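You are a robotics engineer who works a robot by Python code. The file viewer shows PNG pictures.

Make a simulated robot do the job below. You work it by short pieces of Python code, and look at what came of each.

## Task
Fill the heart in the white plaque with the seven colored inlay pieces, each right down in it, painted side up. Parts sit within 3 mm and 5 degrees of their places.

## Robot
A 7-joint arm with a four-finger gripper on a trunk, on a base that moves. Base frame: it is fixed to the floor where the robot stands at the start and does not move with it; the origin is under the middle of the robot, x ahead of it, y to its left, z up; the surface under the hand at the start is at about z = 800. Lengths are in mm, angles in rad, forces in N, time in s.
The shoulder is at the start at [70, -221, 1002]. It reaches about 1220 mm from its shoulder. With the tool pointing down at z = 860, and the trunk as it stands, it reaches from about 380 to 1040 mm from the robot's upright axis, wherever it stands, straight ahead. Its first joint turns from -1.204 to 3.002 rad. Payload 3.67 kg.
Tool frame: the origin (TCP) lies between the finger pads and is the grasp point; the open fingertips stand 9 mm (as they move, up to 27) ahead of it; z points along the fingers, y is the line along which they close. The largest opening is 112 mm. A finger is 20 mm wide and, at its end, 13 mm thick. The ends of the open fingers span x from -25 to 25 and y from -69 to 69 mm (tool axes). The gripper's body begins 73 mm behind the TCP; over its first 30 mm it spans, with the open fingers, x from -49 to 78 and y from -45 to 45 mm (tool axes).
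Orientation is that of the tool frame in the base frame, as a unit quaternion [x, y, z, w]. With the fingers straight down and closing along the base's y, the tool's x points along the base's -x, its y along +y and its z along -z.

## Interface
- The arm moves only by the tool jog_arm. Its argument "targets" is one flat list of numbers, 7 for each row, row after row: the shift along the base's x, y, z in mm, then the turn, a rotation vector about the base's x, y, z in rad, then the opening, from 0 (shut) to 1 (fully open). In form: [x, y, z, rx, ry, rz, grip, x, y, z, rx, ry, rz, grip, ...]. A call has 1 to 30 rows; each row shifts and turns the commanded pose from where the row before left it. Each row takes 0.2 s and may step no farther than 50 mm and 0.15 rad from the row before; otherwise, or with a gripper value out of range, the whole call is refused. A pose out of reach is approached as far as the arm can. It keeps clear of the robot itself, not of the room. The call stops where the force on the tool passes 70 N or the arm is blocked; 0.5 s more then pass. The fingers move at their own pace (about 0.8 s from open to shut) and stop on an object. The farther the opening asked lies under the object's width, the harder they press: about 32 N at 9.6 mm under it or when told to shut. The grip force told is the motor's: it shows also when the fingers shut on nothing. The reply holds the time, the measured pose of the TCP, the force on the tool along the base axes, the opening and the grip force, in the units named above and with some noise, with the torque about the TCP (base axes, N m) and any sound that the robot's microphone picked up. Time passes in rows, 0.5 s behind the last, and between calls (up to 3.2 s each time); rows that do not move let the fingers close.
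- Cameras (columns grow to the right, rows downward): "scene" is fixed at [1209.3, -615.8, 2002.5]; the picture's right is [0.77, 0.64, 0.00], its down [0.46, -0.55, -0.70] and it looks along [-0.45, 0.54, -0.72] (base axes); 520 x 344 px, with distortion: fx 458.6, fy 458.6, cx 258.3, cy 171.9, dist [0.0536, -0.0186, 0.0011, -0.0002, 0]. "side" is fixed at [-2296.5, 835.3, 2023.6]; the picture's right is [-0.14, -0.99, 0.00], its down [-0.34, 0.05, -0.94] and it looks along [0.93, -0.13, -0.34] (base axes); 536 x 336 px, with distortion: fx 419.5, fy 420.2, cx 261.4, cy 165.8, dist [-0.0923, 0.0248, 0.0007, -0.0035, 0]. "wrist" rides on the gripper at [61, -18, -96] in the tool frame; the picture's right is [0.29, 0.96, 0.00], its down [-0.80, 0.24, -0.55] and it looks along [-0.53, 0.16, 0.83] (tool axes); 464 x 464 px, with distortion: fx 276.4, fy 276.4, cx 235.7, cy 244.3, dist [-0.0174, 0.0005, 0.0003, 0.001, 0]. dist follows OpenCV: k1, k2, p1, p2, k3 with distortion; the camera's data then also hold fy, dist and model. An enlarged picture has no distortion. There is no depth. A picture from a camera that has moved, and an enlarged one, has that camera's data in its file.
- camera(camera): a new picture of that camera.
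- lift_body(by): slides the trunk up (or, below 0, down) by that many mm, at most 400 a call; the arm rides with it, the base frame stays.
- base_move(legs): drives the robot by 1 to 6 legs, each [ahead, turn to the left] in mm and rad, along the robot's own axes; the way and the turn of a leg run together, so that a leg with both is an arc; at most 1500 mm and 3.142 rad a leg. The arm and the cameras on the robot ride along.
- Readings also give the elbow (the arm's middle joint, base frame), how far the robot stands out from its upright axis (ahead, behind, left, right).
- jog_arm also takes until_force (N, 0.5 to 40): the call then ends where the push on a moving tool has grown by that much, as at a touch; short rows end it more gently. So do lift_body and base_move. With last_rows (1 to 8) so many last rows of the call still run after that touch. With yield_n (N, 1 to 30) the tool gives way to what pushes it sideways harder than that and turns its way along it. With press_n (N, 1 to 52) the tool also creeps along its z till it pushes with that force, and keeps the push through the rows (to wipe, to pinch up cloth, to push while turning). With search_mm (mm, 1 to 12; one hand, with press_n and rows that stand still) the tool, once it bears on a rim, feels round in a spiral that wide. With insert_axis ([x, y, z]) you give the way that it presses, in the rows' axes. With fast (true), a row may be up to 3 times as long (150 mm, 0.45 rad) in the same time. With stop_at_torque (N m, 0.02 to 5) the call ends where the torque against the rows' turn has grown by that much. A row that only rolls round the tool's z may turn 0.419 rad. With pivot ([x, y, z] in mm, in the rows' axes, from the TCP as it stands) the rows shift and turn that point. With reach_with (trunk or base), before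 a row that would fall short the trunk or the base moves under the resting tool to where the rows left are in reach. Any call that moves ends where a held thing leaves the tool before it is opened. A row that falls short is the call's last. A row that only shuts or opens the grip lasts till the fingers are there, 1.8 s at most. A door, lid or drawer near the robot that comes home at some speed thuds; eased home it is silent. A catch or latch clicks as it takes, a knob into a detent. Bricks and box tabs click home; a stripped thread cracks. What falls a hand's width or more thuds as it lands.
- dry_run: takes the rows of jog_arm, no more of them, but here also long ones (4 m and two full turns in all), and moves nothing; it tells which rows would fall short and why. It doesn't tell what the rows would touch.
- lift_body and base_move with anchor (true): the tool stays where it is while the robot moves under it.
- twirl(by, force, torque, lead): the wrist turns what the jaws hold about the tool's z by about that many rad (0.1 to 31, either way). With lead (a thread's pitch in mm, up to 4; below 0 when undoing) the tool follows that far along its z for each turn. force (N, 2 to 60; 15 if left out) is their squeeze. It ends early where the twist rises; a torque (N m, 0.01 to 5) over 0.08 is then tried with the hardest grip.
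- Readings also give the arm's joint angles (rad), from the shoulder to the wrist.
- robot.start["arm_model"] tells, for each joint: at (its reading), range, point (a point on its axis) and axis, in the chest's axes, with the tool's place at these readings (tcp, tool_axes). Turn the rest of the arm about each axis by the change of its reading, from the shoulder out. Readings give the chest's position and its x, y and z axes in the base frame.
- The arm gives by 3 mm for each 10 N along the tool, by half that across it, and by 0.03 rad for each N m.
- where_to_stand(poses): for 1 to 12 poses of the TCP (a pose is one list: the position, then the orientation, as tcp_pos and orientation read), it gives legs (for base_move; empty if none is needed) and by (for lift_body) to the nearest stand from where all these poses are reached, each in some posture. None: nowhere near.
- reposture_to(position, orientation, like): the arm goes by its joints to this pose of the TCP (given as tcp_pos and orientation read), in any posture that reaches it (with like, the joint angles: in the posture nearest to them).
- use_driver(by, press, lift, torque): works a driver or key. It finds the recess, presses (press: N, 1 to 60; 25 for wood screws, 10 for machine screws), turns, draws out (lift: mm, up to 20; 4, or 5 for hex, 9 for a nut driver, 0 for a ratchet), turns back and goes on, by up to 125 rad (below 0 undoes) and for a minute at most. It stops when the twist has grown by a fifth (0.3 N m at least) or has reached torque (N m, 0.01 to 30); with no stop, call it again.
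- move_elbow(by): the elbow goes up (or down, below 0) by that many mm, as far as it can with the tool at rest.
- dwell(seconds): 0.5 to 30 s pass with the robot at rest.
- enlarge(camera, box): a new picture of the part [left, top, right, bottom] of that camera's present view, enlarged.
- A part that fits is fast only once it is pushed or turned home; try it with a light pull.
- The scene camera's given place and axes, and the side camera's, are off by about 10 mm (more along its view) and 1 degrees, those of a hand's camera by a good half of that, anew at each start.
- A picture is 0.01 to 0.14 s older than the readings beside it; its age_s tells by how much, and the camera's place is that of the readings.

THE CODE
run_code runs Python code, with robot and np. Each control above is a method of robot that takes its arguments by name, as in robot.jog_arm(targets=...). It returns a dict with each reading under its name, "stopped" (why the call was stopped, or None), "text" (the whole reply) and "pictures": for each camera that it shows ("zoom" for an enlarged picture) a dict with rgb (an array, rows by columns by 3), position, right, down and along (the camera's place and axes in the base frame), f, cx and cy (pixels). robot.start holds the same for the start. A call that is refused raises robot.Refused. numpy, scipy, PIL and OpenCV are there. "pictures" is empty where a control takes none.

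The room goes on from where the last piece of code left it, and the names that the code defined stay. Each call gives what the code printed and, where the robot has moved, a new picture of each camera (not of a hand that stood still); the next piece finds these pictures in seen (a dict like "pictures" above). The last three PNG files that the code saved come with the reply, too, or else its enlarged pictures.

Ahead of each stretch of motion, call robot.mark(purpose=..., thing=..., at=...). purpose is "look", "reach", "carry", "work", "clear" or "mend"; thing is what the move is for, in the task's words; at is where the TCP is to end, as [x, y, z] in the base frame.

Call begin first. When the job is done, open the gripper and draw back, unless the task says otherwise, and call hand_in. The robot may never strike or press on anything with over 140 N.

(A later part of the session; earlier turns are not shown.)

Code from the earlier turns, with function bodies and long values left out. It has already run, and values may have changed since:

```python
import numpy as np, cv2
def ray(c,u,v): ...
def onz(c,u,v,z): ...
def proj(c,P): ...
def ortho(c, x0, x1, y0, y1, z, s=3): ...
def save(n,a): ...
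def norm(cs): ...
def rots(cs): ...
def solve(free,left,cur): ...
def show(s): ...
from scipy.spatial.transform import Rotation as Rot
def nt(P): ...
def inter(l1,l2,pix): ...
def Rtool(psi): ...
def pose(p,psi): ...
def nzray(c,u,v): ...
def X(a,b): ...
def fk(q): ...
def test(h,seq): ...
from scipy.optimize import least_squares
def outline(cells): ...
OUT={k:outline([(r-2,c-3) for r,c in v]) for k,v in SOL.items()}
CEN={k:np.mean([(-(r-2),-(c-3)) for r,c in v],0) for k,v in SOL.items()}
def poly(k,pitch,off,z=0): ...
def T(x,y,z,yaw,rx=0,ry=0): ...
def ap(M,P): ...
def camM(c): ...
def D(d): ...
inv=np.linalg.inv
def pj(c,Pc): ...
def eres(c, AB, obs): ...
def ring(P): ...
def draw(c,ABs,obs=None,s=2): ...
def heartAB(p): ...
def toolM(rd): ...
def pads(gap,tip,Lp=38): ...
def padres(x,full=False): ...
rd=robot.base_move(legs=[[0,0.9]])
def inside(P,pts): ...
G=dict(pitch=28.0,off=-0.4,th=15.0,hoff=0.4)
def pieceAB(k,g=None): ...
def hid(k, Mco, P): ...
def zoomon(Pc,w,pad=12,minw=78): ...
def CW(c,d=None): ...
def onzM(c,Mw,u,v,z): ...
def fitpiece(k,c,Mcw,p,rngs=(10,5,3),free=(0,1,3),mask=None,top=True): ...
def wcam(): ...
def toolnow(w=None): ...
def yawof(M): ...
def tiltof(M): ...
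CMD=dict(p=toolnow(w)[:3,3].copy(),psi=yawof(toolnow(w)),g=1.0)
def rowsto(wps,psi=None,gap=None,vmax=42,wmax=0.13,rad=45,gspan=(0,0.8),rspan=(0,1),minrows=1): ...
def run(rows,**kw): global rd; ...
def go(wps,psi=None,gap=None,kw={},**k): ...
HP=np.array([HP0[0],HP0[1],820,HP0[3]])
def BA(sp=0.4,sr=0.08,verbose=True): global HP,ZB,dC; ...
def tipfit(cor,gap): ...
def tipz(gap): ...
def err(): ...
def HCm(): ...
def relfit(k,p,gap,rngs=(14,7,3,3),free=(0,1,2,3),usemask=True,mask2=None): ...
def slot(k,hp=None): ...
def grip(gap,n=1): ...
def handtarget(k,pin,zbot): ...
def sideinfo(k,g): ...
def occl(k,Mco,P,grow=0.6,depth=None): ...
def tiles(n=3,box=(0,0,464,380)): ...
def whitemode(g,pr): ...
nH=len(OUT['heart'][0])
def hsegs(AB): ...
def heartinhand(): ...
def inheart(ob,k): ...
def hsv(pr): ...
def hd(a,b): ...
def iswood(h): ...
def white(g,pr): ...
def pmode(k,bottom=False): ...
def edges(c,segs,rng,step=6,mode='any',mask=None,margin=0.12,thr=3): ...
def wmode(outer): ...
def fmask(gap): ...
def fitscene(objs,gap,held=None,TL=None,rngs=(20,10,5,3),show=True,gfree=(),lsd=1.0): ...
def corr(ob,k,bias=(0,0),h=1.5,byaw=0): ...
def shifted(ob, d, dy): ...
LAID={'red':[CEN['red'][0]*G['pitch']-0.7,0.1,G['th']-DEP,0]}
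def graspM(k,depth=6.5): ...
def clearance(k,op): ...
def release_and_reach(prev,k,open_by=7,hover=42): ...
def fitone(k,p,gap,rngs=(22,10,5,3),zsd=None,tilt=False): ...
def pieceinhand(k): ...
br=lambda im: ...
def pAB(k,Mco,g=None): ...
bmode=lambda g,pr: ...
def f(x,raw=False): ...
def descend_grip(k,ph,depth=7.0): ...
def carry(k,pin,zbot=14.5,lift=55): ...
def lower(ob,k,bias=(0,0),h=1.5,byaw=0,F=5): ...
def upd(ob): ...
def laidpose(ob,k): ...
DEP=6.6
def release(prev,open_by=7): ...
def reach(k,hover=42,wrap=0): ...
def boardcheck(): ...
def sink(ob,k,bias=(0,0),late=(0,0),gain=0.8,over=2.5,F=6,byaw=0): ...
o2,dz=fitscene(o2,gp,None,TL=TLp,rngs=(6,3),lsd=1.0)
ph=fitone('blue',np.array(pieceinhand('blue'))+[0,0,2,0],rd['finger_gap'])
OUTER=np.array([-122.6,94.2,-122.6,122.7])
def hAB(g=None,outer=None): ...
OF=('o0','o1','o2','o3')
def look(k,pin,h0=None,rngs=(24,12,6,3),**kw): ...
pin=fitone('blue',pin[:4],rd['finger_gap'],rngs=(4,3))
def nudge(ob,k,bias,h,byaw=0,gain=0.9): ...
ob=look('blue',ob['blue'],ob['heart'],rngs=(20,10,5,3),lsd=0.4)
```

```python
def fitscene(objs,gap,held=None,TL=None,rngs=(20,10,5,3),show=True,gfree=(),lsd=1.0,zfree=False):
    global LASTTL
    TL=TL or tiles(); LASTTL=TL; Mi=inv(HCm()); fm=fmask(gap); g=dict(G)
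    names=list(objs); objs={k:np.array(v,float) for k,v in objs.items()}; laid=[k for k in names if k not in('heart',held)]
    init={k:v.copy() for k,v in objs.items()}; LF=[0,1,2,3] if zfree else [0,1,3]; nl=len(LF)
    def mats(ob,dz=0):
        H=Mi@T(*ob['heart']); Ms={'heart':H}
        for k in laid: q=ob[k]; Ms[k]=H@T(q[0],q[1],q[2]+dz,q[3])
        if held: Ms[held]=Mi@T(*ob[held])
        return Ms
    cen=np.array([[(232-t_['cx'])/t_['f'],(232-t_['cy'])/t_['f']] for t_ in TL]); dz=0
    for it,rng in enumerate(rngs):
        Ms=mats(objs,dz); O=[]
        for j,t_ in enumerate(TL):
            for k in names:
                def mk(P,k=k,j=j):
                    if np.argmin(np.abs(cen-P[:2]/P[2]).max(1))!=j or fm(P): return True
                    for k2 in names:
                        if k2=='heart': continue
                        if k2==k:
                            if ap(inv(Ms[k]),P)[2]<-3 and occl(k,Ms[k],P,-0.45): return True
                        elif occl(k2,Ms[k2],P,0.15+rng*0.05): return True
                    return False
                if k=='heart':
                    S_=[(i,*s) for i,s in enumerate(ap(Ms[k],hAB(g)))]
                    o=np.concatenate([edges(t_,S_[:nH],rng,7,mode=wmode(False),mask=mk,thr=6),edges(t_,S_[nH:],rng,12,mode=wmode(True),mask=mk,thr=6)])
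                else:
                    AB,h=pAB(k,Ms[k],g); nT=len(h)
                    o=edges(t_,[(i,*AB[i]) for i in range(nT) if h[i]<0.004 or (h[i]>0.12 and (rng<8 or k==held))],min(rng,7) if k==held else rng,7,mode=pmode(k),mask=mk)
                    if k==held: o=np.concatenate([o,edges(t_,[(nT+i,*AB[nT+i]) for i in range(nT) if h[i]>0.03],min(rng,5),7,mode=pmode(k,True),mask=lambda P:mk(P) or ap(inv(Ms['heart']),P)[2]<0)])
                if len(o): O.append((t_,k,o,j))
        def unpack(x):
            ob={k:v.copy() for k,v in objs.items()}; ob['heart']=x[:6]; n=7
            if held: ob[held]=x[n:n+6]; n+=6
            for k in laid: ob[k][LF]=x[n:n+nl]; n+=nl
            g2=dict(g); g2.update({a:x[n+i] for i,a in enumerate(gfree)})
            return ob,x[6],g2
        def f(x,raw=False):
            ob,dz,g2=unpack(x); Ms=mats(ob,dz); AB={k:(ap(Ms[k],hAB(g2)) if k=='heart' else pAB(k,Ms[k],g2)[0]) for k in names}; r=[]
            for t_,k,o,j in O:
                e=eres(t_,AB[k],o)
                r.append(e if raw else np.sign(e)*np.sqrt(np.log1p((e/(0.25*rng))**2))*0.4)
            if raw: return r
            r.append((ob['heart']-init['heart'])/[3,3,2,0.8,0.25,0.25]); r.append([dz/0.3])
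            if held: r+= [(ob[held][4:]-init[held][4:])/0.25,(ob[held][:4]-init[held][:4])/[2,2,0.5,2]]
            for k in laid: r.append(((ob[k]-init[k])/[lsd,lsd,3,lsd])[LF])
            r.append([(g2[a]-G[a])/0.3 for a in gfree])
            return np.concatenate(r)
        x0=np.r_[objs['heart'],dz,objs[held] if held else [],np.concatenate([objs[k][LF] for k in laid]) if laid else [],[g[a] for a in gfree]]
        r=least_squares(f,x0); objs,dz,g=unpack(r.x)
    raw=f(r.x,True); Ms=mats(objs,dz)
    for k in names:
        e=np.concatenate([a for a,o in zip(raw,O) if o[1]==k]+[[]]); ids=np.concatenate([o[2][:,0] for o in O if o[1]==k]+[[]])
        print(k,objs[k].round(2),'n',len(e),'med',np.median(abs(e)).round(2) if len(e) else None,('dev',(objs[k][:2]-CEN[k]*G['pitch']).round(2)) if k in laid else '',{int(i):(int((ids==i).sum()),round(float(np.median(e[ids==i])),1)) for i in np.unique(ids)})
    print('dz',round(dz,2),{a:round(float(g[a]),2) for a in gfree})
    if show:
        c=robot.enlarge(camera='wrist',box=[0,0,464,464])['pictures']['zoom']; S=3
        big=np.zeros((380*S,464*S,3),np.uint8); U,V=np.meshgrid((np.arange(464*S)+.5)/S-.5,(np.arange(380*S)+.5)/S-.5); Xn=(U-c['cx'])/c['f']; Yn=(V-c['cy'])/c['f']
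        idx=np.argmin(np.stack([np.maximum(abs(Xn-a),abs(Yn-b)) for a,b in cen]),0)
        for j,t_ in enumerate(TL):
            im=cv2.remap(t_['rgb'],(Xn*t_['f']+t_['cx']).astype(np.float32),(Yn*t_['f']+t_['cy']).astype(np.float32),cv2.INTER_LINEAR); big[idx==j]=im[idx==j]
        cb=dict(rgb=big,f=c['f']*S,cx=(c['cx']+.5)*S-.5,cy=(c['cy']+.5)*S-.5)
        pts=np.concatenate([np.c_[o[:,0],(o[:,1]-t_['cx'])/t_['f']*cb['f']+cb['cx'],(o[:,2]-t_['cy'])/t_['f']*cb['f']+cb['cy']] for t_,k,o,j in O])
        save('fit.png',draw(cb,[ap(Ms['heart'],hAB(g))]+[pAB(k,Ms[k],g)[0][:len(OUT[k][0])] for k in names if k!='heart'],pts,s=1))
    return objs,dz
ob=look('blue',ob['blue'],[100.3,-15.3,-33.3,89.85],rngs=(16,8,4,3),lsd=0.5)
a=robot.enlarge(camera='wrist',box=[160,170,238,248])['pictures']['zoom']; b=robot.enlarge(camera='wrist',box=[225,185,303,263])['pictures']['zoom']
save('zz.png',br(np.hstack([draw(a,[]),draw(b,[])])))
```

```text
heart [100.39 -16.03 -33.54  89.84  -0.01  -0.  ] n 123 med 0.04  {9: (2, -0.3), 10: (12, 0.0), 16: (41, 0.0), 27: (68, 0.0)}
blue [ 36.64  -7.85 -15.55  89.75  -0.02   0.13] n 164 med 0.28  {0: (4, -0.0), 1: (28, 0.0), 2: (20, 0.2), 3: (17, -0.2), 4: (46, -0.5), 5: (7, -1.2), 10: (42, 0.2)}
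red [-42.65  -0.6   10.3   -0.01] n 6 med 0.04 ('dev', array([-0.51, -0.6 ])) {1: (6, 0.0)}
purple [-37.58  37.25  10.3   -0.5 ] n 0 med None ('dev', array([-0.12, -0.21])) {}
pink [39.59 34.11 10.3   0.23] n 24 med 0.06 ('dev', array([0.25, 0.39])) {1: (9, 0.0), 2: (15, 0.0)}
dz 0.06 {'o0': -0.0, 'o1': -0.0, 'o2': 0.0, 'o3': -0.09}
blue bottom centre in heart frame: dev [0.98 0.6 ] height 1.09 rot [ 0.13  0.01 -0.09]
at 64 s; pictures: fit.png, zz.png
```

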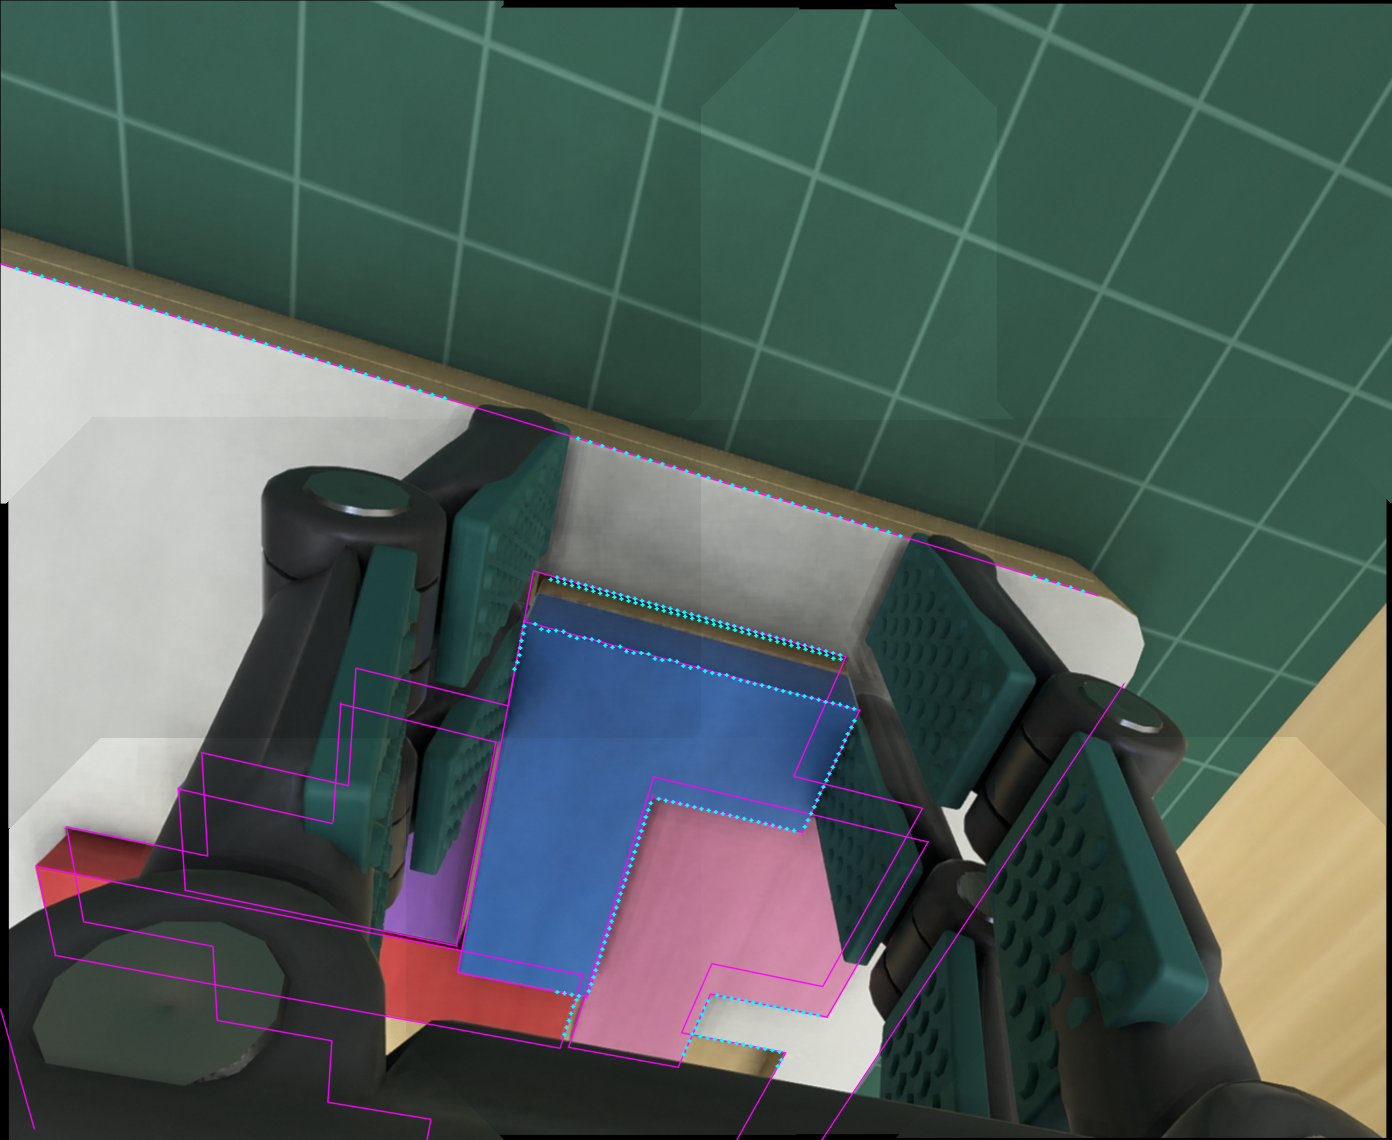

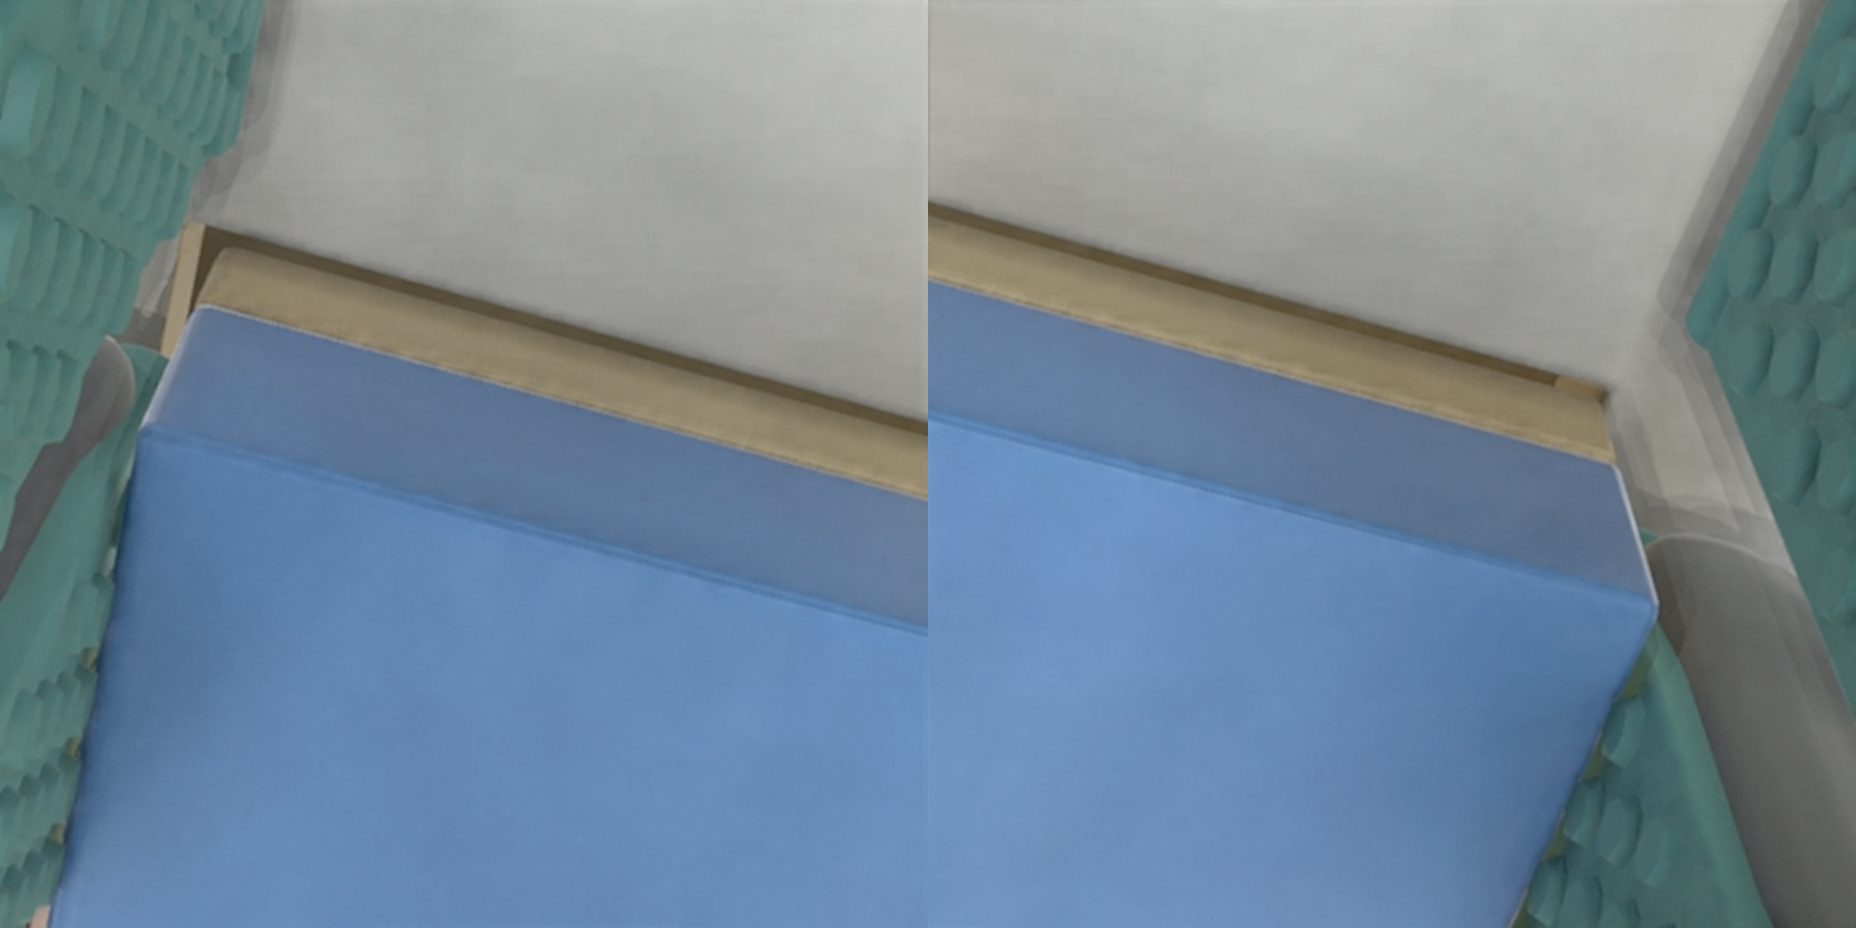

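```python
def sink(ob,k,bias=(0,0),late=(0,0),gain=0.8,over=2.5,F=6,byaw=0,pre=False):
    d,dy=corr(ob,k,bias,-DEP,byaw); n_=int(np.ceil((abs(d[2])+over)/2.3)); R_=np.zeros((n_,7)); R_[:,6]=CMD['g']; R_[:,2]=(d[2]-over)/n_
    if pre: R_=np.vstack([[0,0,0,0,0,0,CMD['g']],R_]); n_+=1
    R_[0,:2]=d[:2]*gain; R_[0,5]=np.radians(dy)*gain
    lt=Rot.from_euler('z',HP[3],degrees=True).apply([*late,0])[:2]; R_[n_-2,:2]+=lt
    z0=(toolnow()[2,3]+rd['tcp_pos'][2])/2; run(R_,until_force=F); went=(toolnow()[2,3]+rd['tcp_pos'][2])/2-z0; print('expected',d[2].round(1),'went',went.round(1),rd['torque'])
    if abs(went-d[2])>2.0: d[2]=went
    d[:2]=d[:2]*gain+lt
    return shifted(ob,d,dy*gain)
ob=sink(ob,'blue',(0.0,0.25),F=4,gain=1.0,pre=True)
ob=look('blue',ob['blue'],ob['heart'],rngs=(20,10,5,3),lsd=0.4)
```

```text
blue bottom centre in heart frame: dev [0.98 0.6 ] height 1.09 rot [ 0.13  0.01 -0.09]
rows 6 stopped stopped in row 5: the force on the tool changed by as much as was asked; the commanded pose now lies on the row's line, as far along as the tool got | cmd [676.1 102.1 847.8] -59.56 | cam-tool [676.1 102.1 847.8] -59.56 [-0.16 -0.02] | tcp [676.1, 100.7, 847.9] F [-1.0, -0.5, 1.2] gap 55.0 29.4 q [2.827, 0.229, -0.468, 2.248, -0.11, -0.513, 1.524] []
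expected -7.7 went -4.5 [0.04, 0.0, -0.03]
heart [ 99.62 -14.89 -29.16  89.85   0.03  -0.  ] n 124 med 0.04  {10: (13, 0.1), 16: (44, 0.0), 27: (67, 0.0)}
blue [ 37.04  -7.78 -15.85  89.78  -0.17   0.13] n 120 med 0.32  {0: (4, -0.1), 1: (28, -0.2), 2: (19, -0.2), 3: (17, 0.2), 4: (46, -0.4), 5: (6, -0.6)}
red [-42.7   -0.6   10.3   -0.03] n 6 med 0.43 ('dev', array([-0.55, -0.6 ])) {1: (6, 0.2)}
purple [-37.58  37.25  10.3   -0.5 ] n 0 med None ('dev', array([-0.12, -0.21])) {}
pink [39.54 33.94 10.3   0.36] n 57 med 0.48 ('dev', array([0.21, 0.23])) {1: (6, -0.7), 2: (15, 0.2), 4: (1, -0.6), 5: (35, -0.2)}
dz 0.14 {'o0': 0.0, 'o1': 0.0, 'o2': 0.0, 'o3': -0.11}
blue bottom centre in heart frame: dev [-0.12 -0.58] height -3.59 rot [ 0.13  0.21 -0.07]
at 65 s; pictures: scene, wrist, side, fit.png
```

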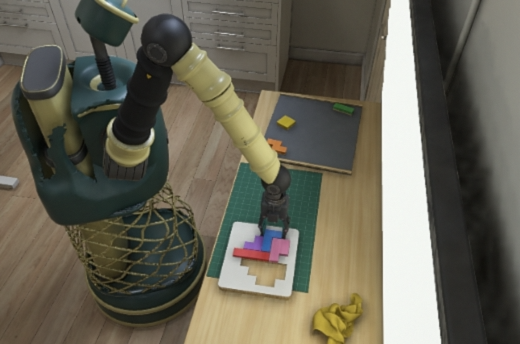

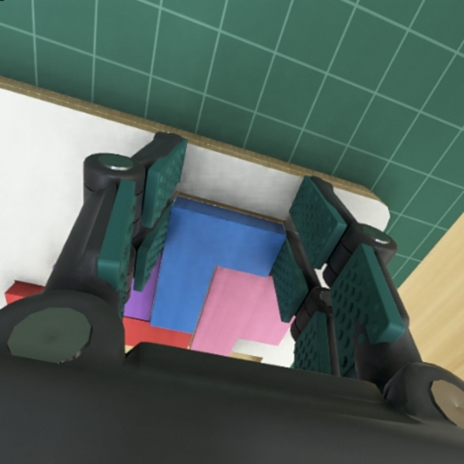

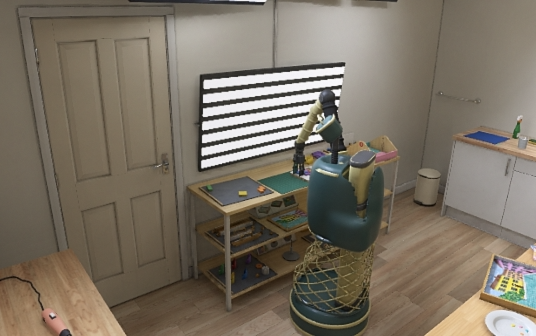

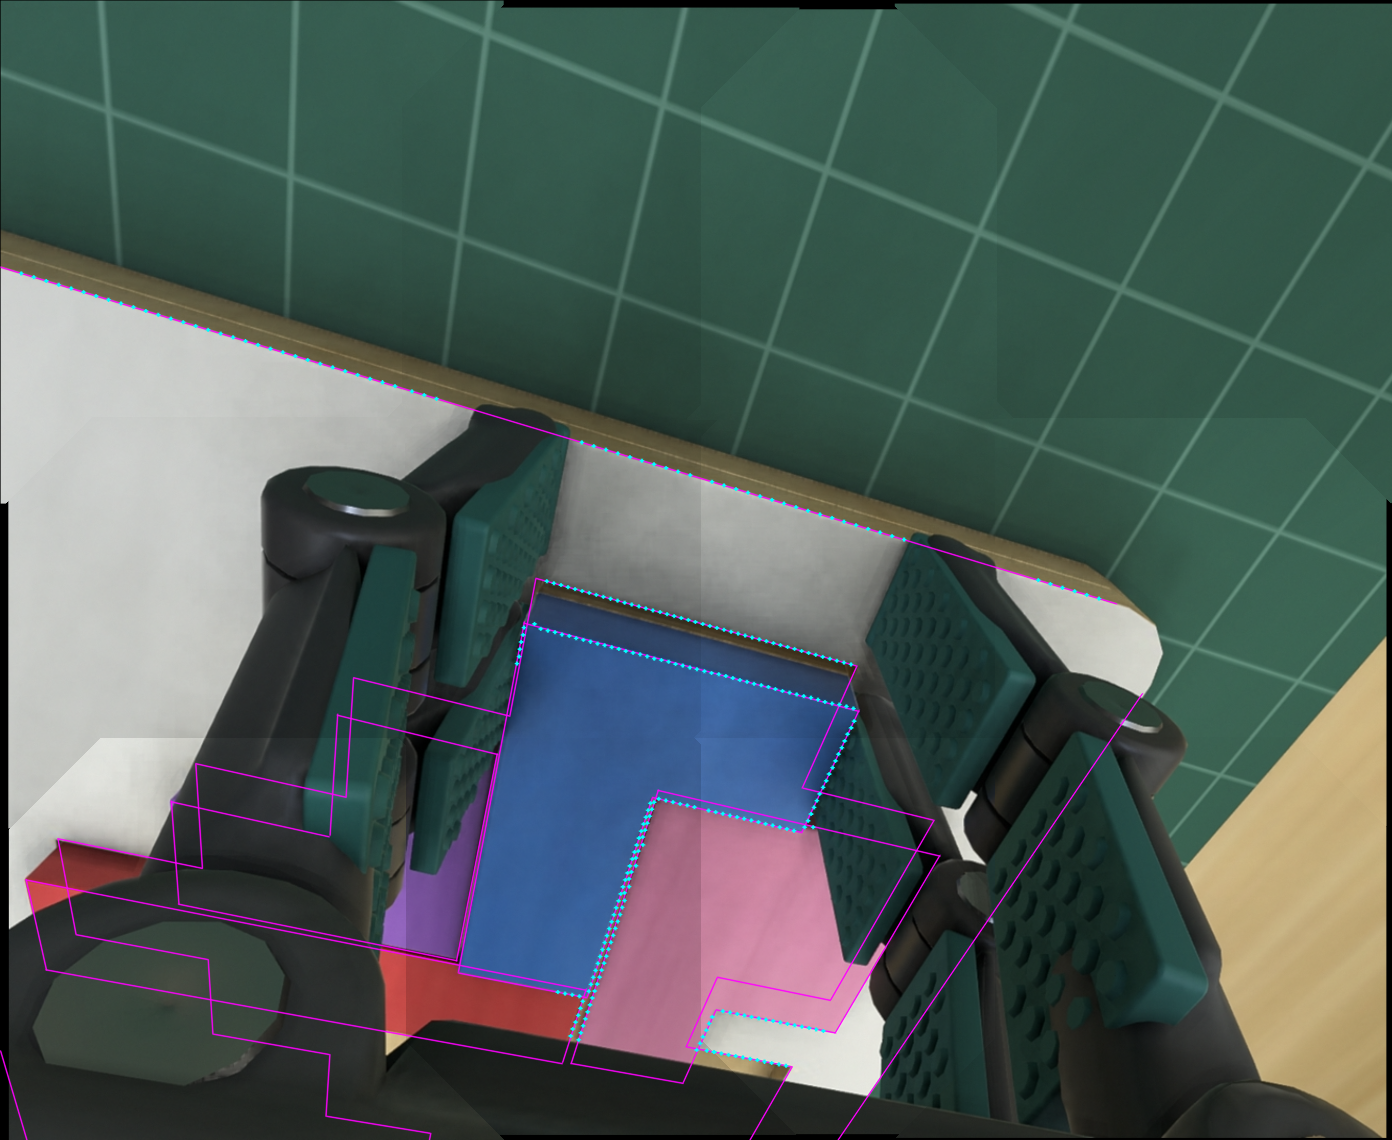

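```python
a=robot.enlarge(camera='wrist',box=[125,120,225,220])['pictures']['zoom']; b=robot.enlarge(camera='wrist',box=[260,165,360,265])['pictures']['zoom']
Mi=inv(HCm())
def tipbox(z,gap):
    o=[]
    for sy in(-1,1):
        for x0,x1 in((5,24.7),(-24.7,-5)):
            o.append(ring(np.array([[x0-.4,sy*gap/2-.7,z],[x1-.4,sy*gap/2-.7,z],[x1-.4,sy*(gap/2+13)-.7,z],[x0-.4,sy*(gap/2+13)-.7,z]])))
    return ap(Mi,np.concatenate(o))
a2=dict(a,rgb=br(a['rgb']));b2=dict(b,rgb=br(b['rgb']))
save('zz.png',np.hstack([draw(a2,[tipbox(-23.8,55)]),draw(b2,[tipbox(-23.8,55)])]))
s_=robot.enlarge(camera='scene',box=[240,205,310,265])['pictures']['zoom']; save('zs.png',draw(s_,[]))
```

```text
at 65 s; pictures: zz.png, zs.png
```

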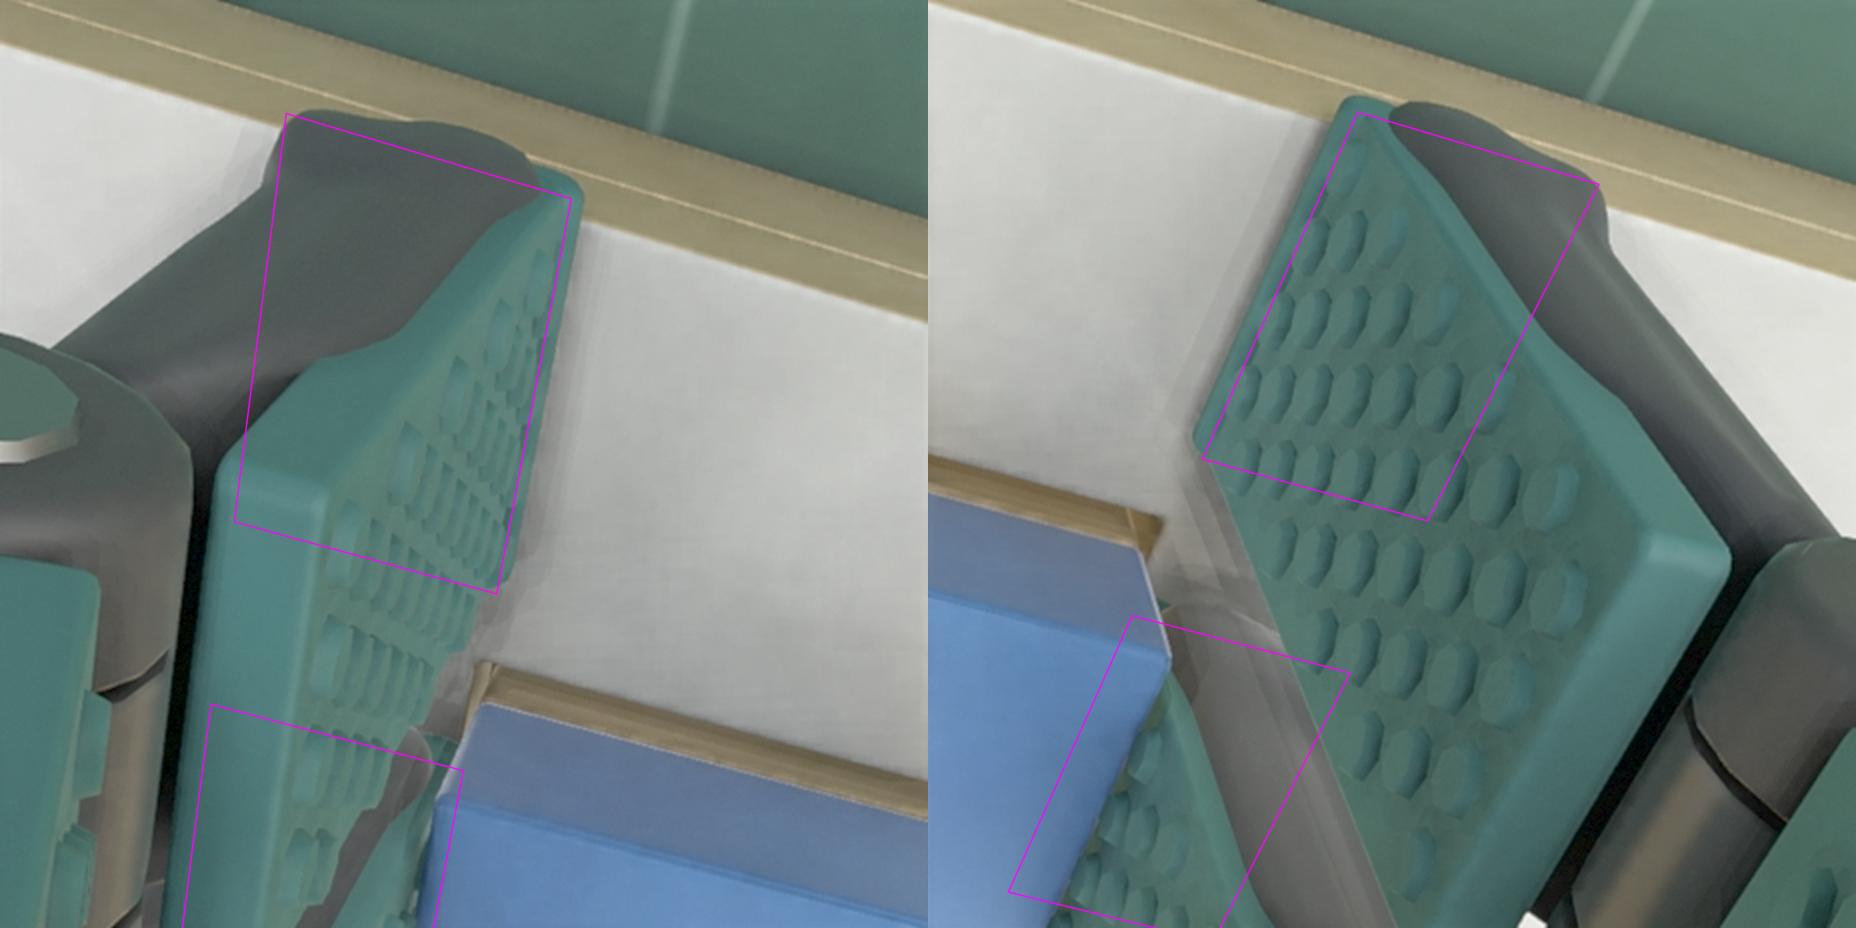

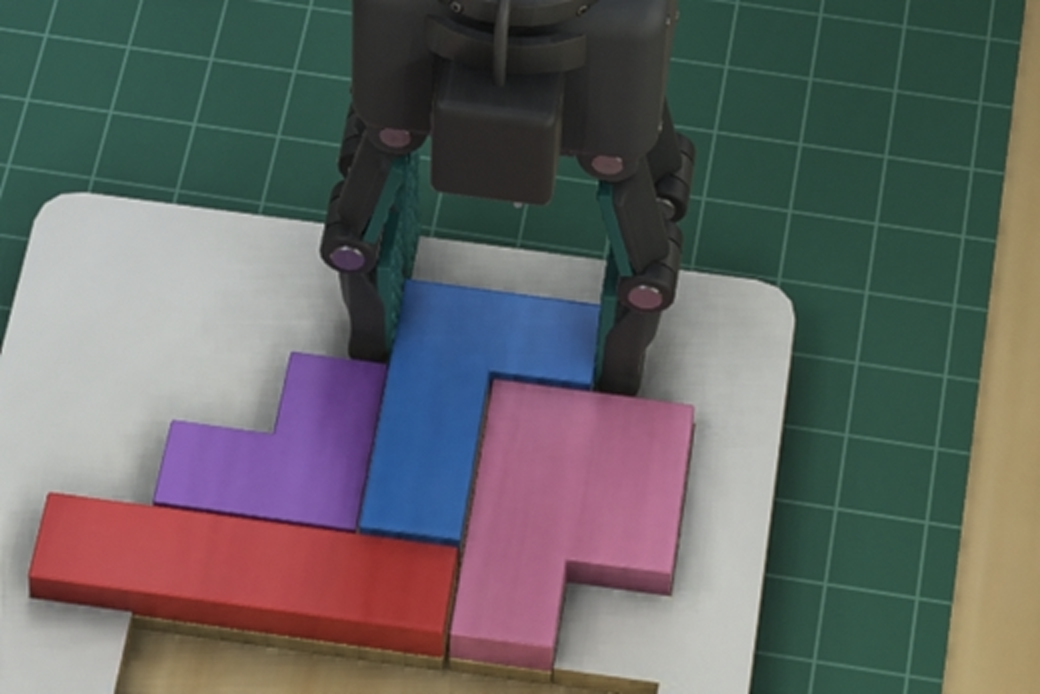

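```python
LAID['blue']=laidpose(ob,'blue'); LAID['pink']=list(ob['pink'][:4])
release('blue')
o={'heart':shifted(ob,[0,0,20],0)['heart']}; o['heart'][4:]=0; o.update(LAID)
o2,dz=fitscene(o,rd['finger_gap'],None,rngs=(20,10,5,3),lsd=0.7,gfree=OF,zfree=True)
reach('orange')
print(np.round(pieceinhand('orange'),1)); ph=fitone('orange',np.array(pieceinhand('orange'))+[0,0,2,0],rd['finger_gap']); boardcheck()
```

```text
rows 3 stopped None | cmd [676.1 102.1 867.8] -59.56 | cam-tool [676.2 101.3 868. ] -59.43 [-0.06  0.06] | tcp [674.5, 101.1, 867.7] F [0.4, 0.3, 0.5] gap 62.4 0.1 q [2.861, 0.211, -0.471, 2.243, -0.103, -0.553, 1.518] []
heart [100.17 -14.8  -48.77  89.83  -0.06   0.13] n 152 med 0.04  {9: (9, -0.3), 10: (12, -0.2), 15: (1, 1.0), 16: (39, 0.0), 17: (1, -0.9), 25: (2, -0.1), 27: (88, 0.0)}
red [-42.54  -0.45  10.28  -0.02] n 26 med 0.23 ('dev', array([-0.4 , -0.45])) {0: (6, 0.4), 1: (9, -0.1), 2: (11, 0.2)}
purple [-37.58  37.29   9.9   -0.49] n 3 med 0.13 ('dev', array([-0.12, -0.18])) {2: (3, -0.1)}
pink [39.64 33.83 10.47  0.19] n 65 med 0.17 ('dev', array([0.3 , 0.12])) {0: (13, -0.2), 1: (9, -0.2), 2: (14, 0.0), 3: (7, 0.3), 4: (22, -0.1)}
blue [ 7.08 62.57 10.22  0.08] n 126 med 0.39 ('dev', array([ 0.06, -0.65])) {0: (11, -0.1), 1: (26, -0.4), 3: (16, 0.3), 4: (40, -0.2), 5: (33, -0.4)}
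dz -0.0 {'o0': -0.0, 'o1': 0.02, 'o2': 0.0, 'o3': -0.14}
target [429.  430.  880.9] 21.5 {'green': 291, 'yellow': 64}
every row is in reach
rows 14 stopped None | cmd [429.  430.  880.9] 21.49 | cam-tool [430.8 429.9 880.4] 21.89 [-0.19  0.02] | tcp [431.4, 430.0, 879.9] F [-0.1, 0.3, 0.7] gap 70.5 0.0 q [2.698, 0.044, 0.356, 2.094, -0.305, -0.667, 1.073] []
[ -1.5   0.9 -58.7  -0.4]
orange in hand frame [ -0.55   0.49 -56.3   -0.47   0.02   0.  ] 246 0.3 {1: (25, -0.5), 2: (43, 0.3), 3: (20, 0.1), 4: (18, -0.2), 5: (21, -0.5), 6: (49, 0.1), 8: (25, -0.3), 9: (22, 0.9), 15: (23, -0.2)}
at 70 s; pictures: scene, wrist, side, fit.png, one.png, board.png
```

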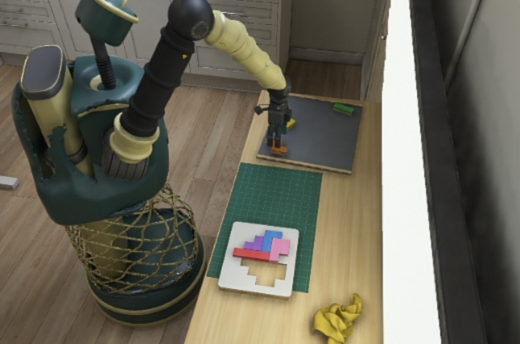

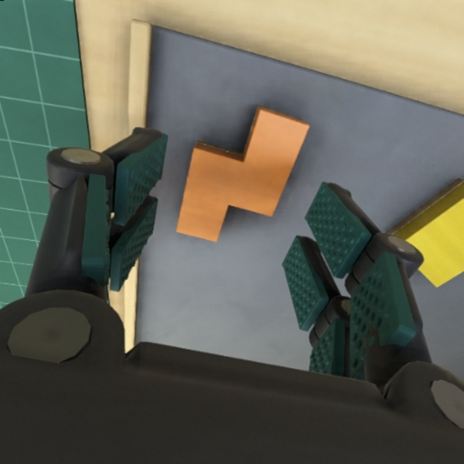

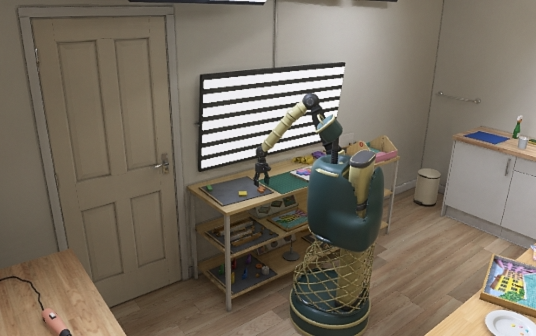

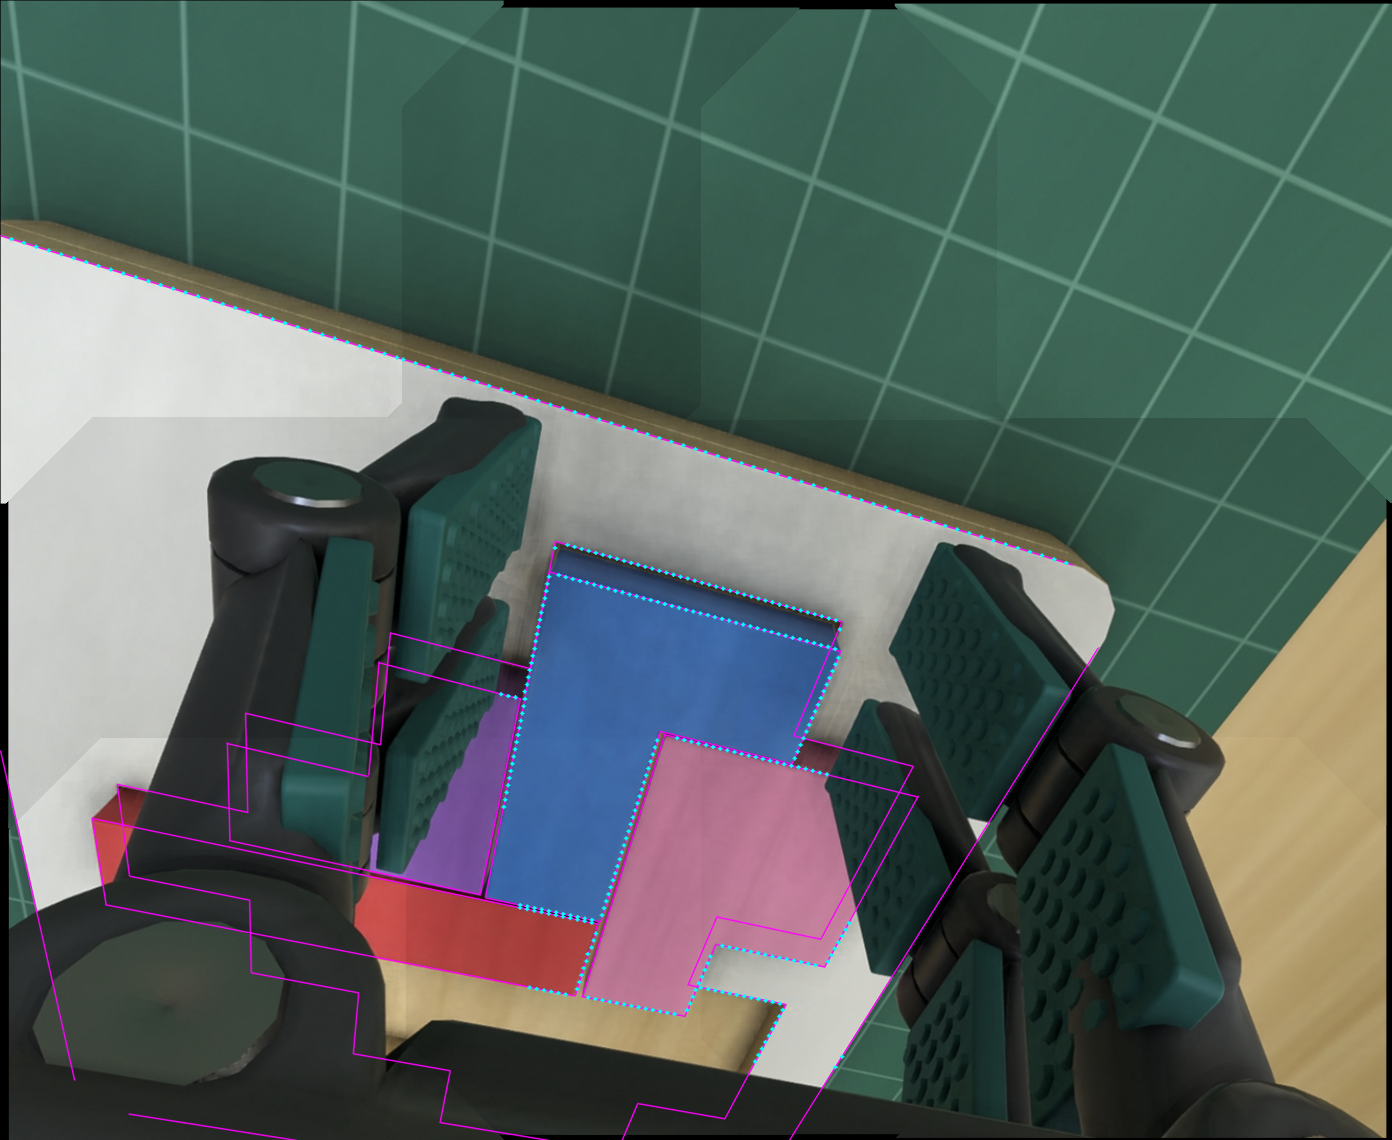

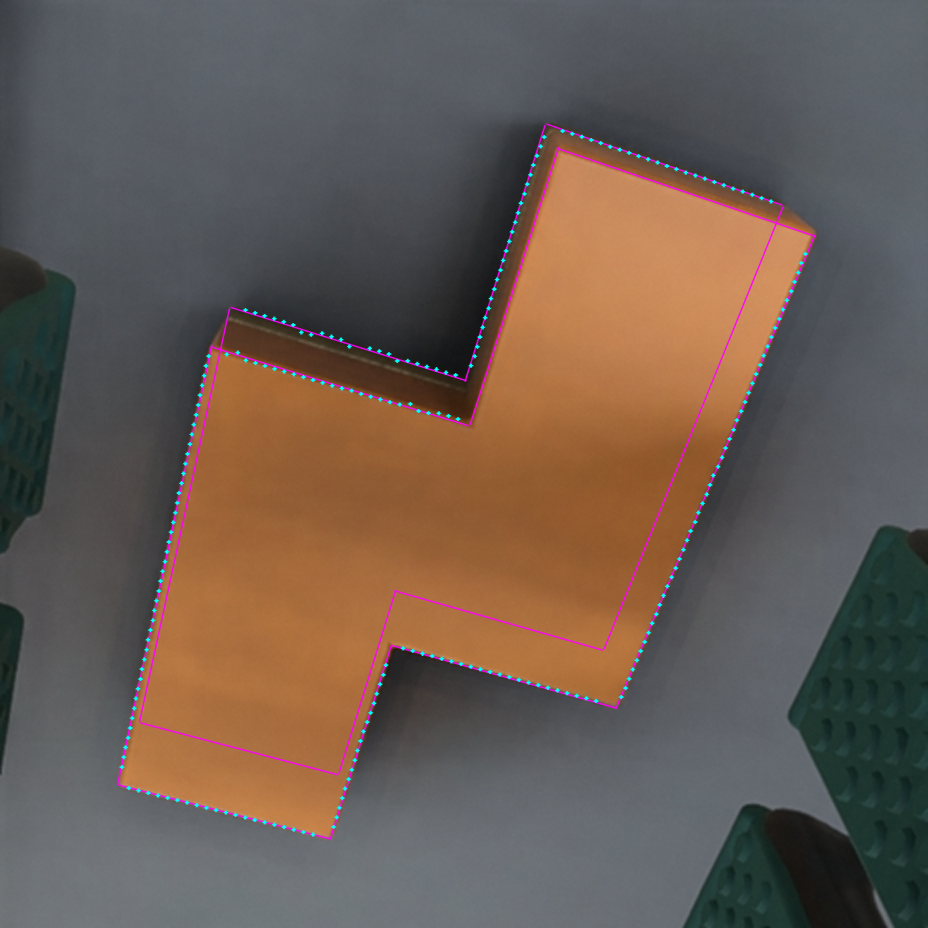

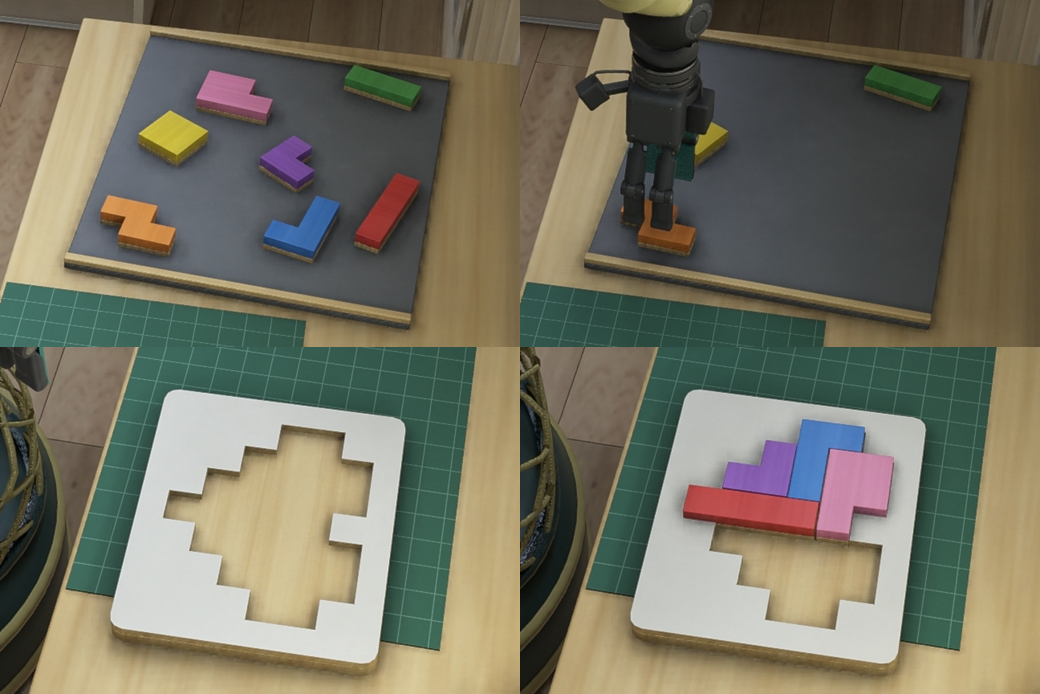

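```python
for k in LAID: LAID[k]=[o2[k][0],o2[k][1],G['th']-DEP,o2[k][3]]
w=wcam(); rim=[onzM(w,HCm(),*uv,ph[2]-11).round(1) for uv in [(149,60),(146,120),(136,320)]]; print(rim)
if max(r_[1] for r_ in rim)<-50:
    pin=descend_grip('orange',ph,5.0)
    pin=fitone('orange',pin[:4],rd['finger_gap'],rngs=(4,3))
    HP[:3]=[713.5,8.8,819.3]
    if abs(rd['finger_gap']-55.5)<2.5 and abs(pin[2]+18.5)<2.2:
        carry('orange',pin,zbot=13); ob=look('orange',pin,lsd=0.5)
```

```text
[array([-46.3, -57.7, -67.3]), array([-18.1, -56. , -67.3]), array([146.1, -46.3, -67.3])]
at 70 s; pictures: none, as the robot has not moved
```

```python
pin=descend_grip('orange',ph,5.0)
pin=fitone('orange',pin[:4],rd['finger_gap'],rngs=(4,3))
HP[:3]=[713.5,8.8,819.3]
if abs(rd['finger_gap']-55.5)<2.5 and abs(pin[2]+18.5)<2.2:
    carry('orange',pin,zbot=13); ob=look('orange',pin,lsd=0.5)
```

```text
move [ -0.94   0.91 -37.56] -0.47
rows 5 stopped None | cmd [428.  430.9 843.4] 21.02 | cam-tool [428.5 432.3 842.2] 21.43 [-0.19  0.19] | tcp [428.7, 431.0, 842.2] F [0.3, -0.2, -0.2] gap 55.7 31.9 q [2.646, 0.012, 0.342, 2.107, -0.304, -0.592, 1.082] []
orange in hand frame [  1.76  -0.78 -19.16  -0.37   0.19  -0.06] 286 0.4 {0: (28, 0.2), 1: (27, -0.6), 2: (24, 0.2), 3: (15, 0.2), 4: (17, -0.6), 5: (22, -0.6), 6: (50, 0.1), 7: (28, 0.3), 8: (26, -0.1), 9: (24, 1.1), 15: (25, -0.6)}
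orange in hand frame [  1.79  -0.74 -19.16  -0.32   0.02  -0.01] 291 0.41 {0: (29, 0.3), 1: (27, -0.4), 2: (25, 0.3), 3: (15, 0.2), 4: (18, -0.9), 5: (23, -0.5), 6: (51, 0.2), 7: (28, 0.4), 8: (26, -0.2), 9: (24, 1.3), 15: (25, -0.7)}
every row is in reach
rows 17 stopped None | cmd [747.1 -52.1 868.4] 30.68 | cam-tool [746.7 -51.9 868. ] 30.91 [-0.1  -0.13] | tcp [747.8, -52.1, 869.4] F [0.0, 0.9, 0.3] gap 55.7 31.9 q [2.84, 0.26, -0.822, 2.159, 0.089, -0.592, -0.562] []
heart [  3.61  68.28 -48.76  -0.5    0.03   0.31] n 192 med 0.1  {1: (22, -0.0), 2: (26, 0.0), 3: (21, -0.0), 4: (18, -0.1), 5: (14, -0.2), 8: (1, 0.8), 9: (30, -0.1), 25: (25, -0.1), 26: (32, -0.0), 27: (3, 1.6)}
orange [  1.81  -0.66 -19.19   0.05   0.16   0.22] n 257 med 0.56  {0: (26, 0.4), 1: (24, -0.2), 2: (22, -0.2), 3: (14, 0.2), 4: (16, -0.4), 5: (20, -0.4), 6: (45, 0.3), 7: (25, -0.5), 8: (22, -0.6), 9: (21, 2.1), 15: (22, 1.6)}
red [-42.78  -0.82  10.3    0.08] n 148 med 0.43 ('dev', array([-0.63, -0.82])) {0: (79, 0.3), 2: (60, 0.5), 3: (9, 0.0)}
purple [-37.74  37.33  10.3   -0.26] n 86 med 0.15 ('dev', array([-0.28, -0.13])) {0: (49, -0.1), 1: (29, -0.1), 3: (1, -2.5), 4: (3, -1.5), 5: (4, -0.1)}
pink [39.64 33.83 10.3   0.19] n 0 med None ('dev', array([0.3 , 0.12])) {}
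blue [ 6.77 62.03 10.3  -0.02] n 38 med 0.08 ('dev', array([-0.25, -1.19])) {1: (1, -0.1), 4: (8, -0.4), 5: (29, 0.0)}
dz 0.09 {'o0': 0.0, 'o1': 0.16, 'o2': 0.06, 'o3': -0.09}
orange bottom centre in heart frame: dev [-1.34  1.34] height 12.69 rot [ 0.13 -0.09  0.55]
at 76 s; pictures: scene, wrist, side, one.png, fit.png
```

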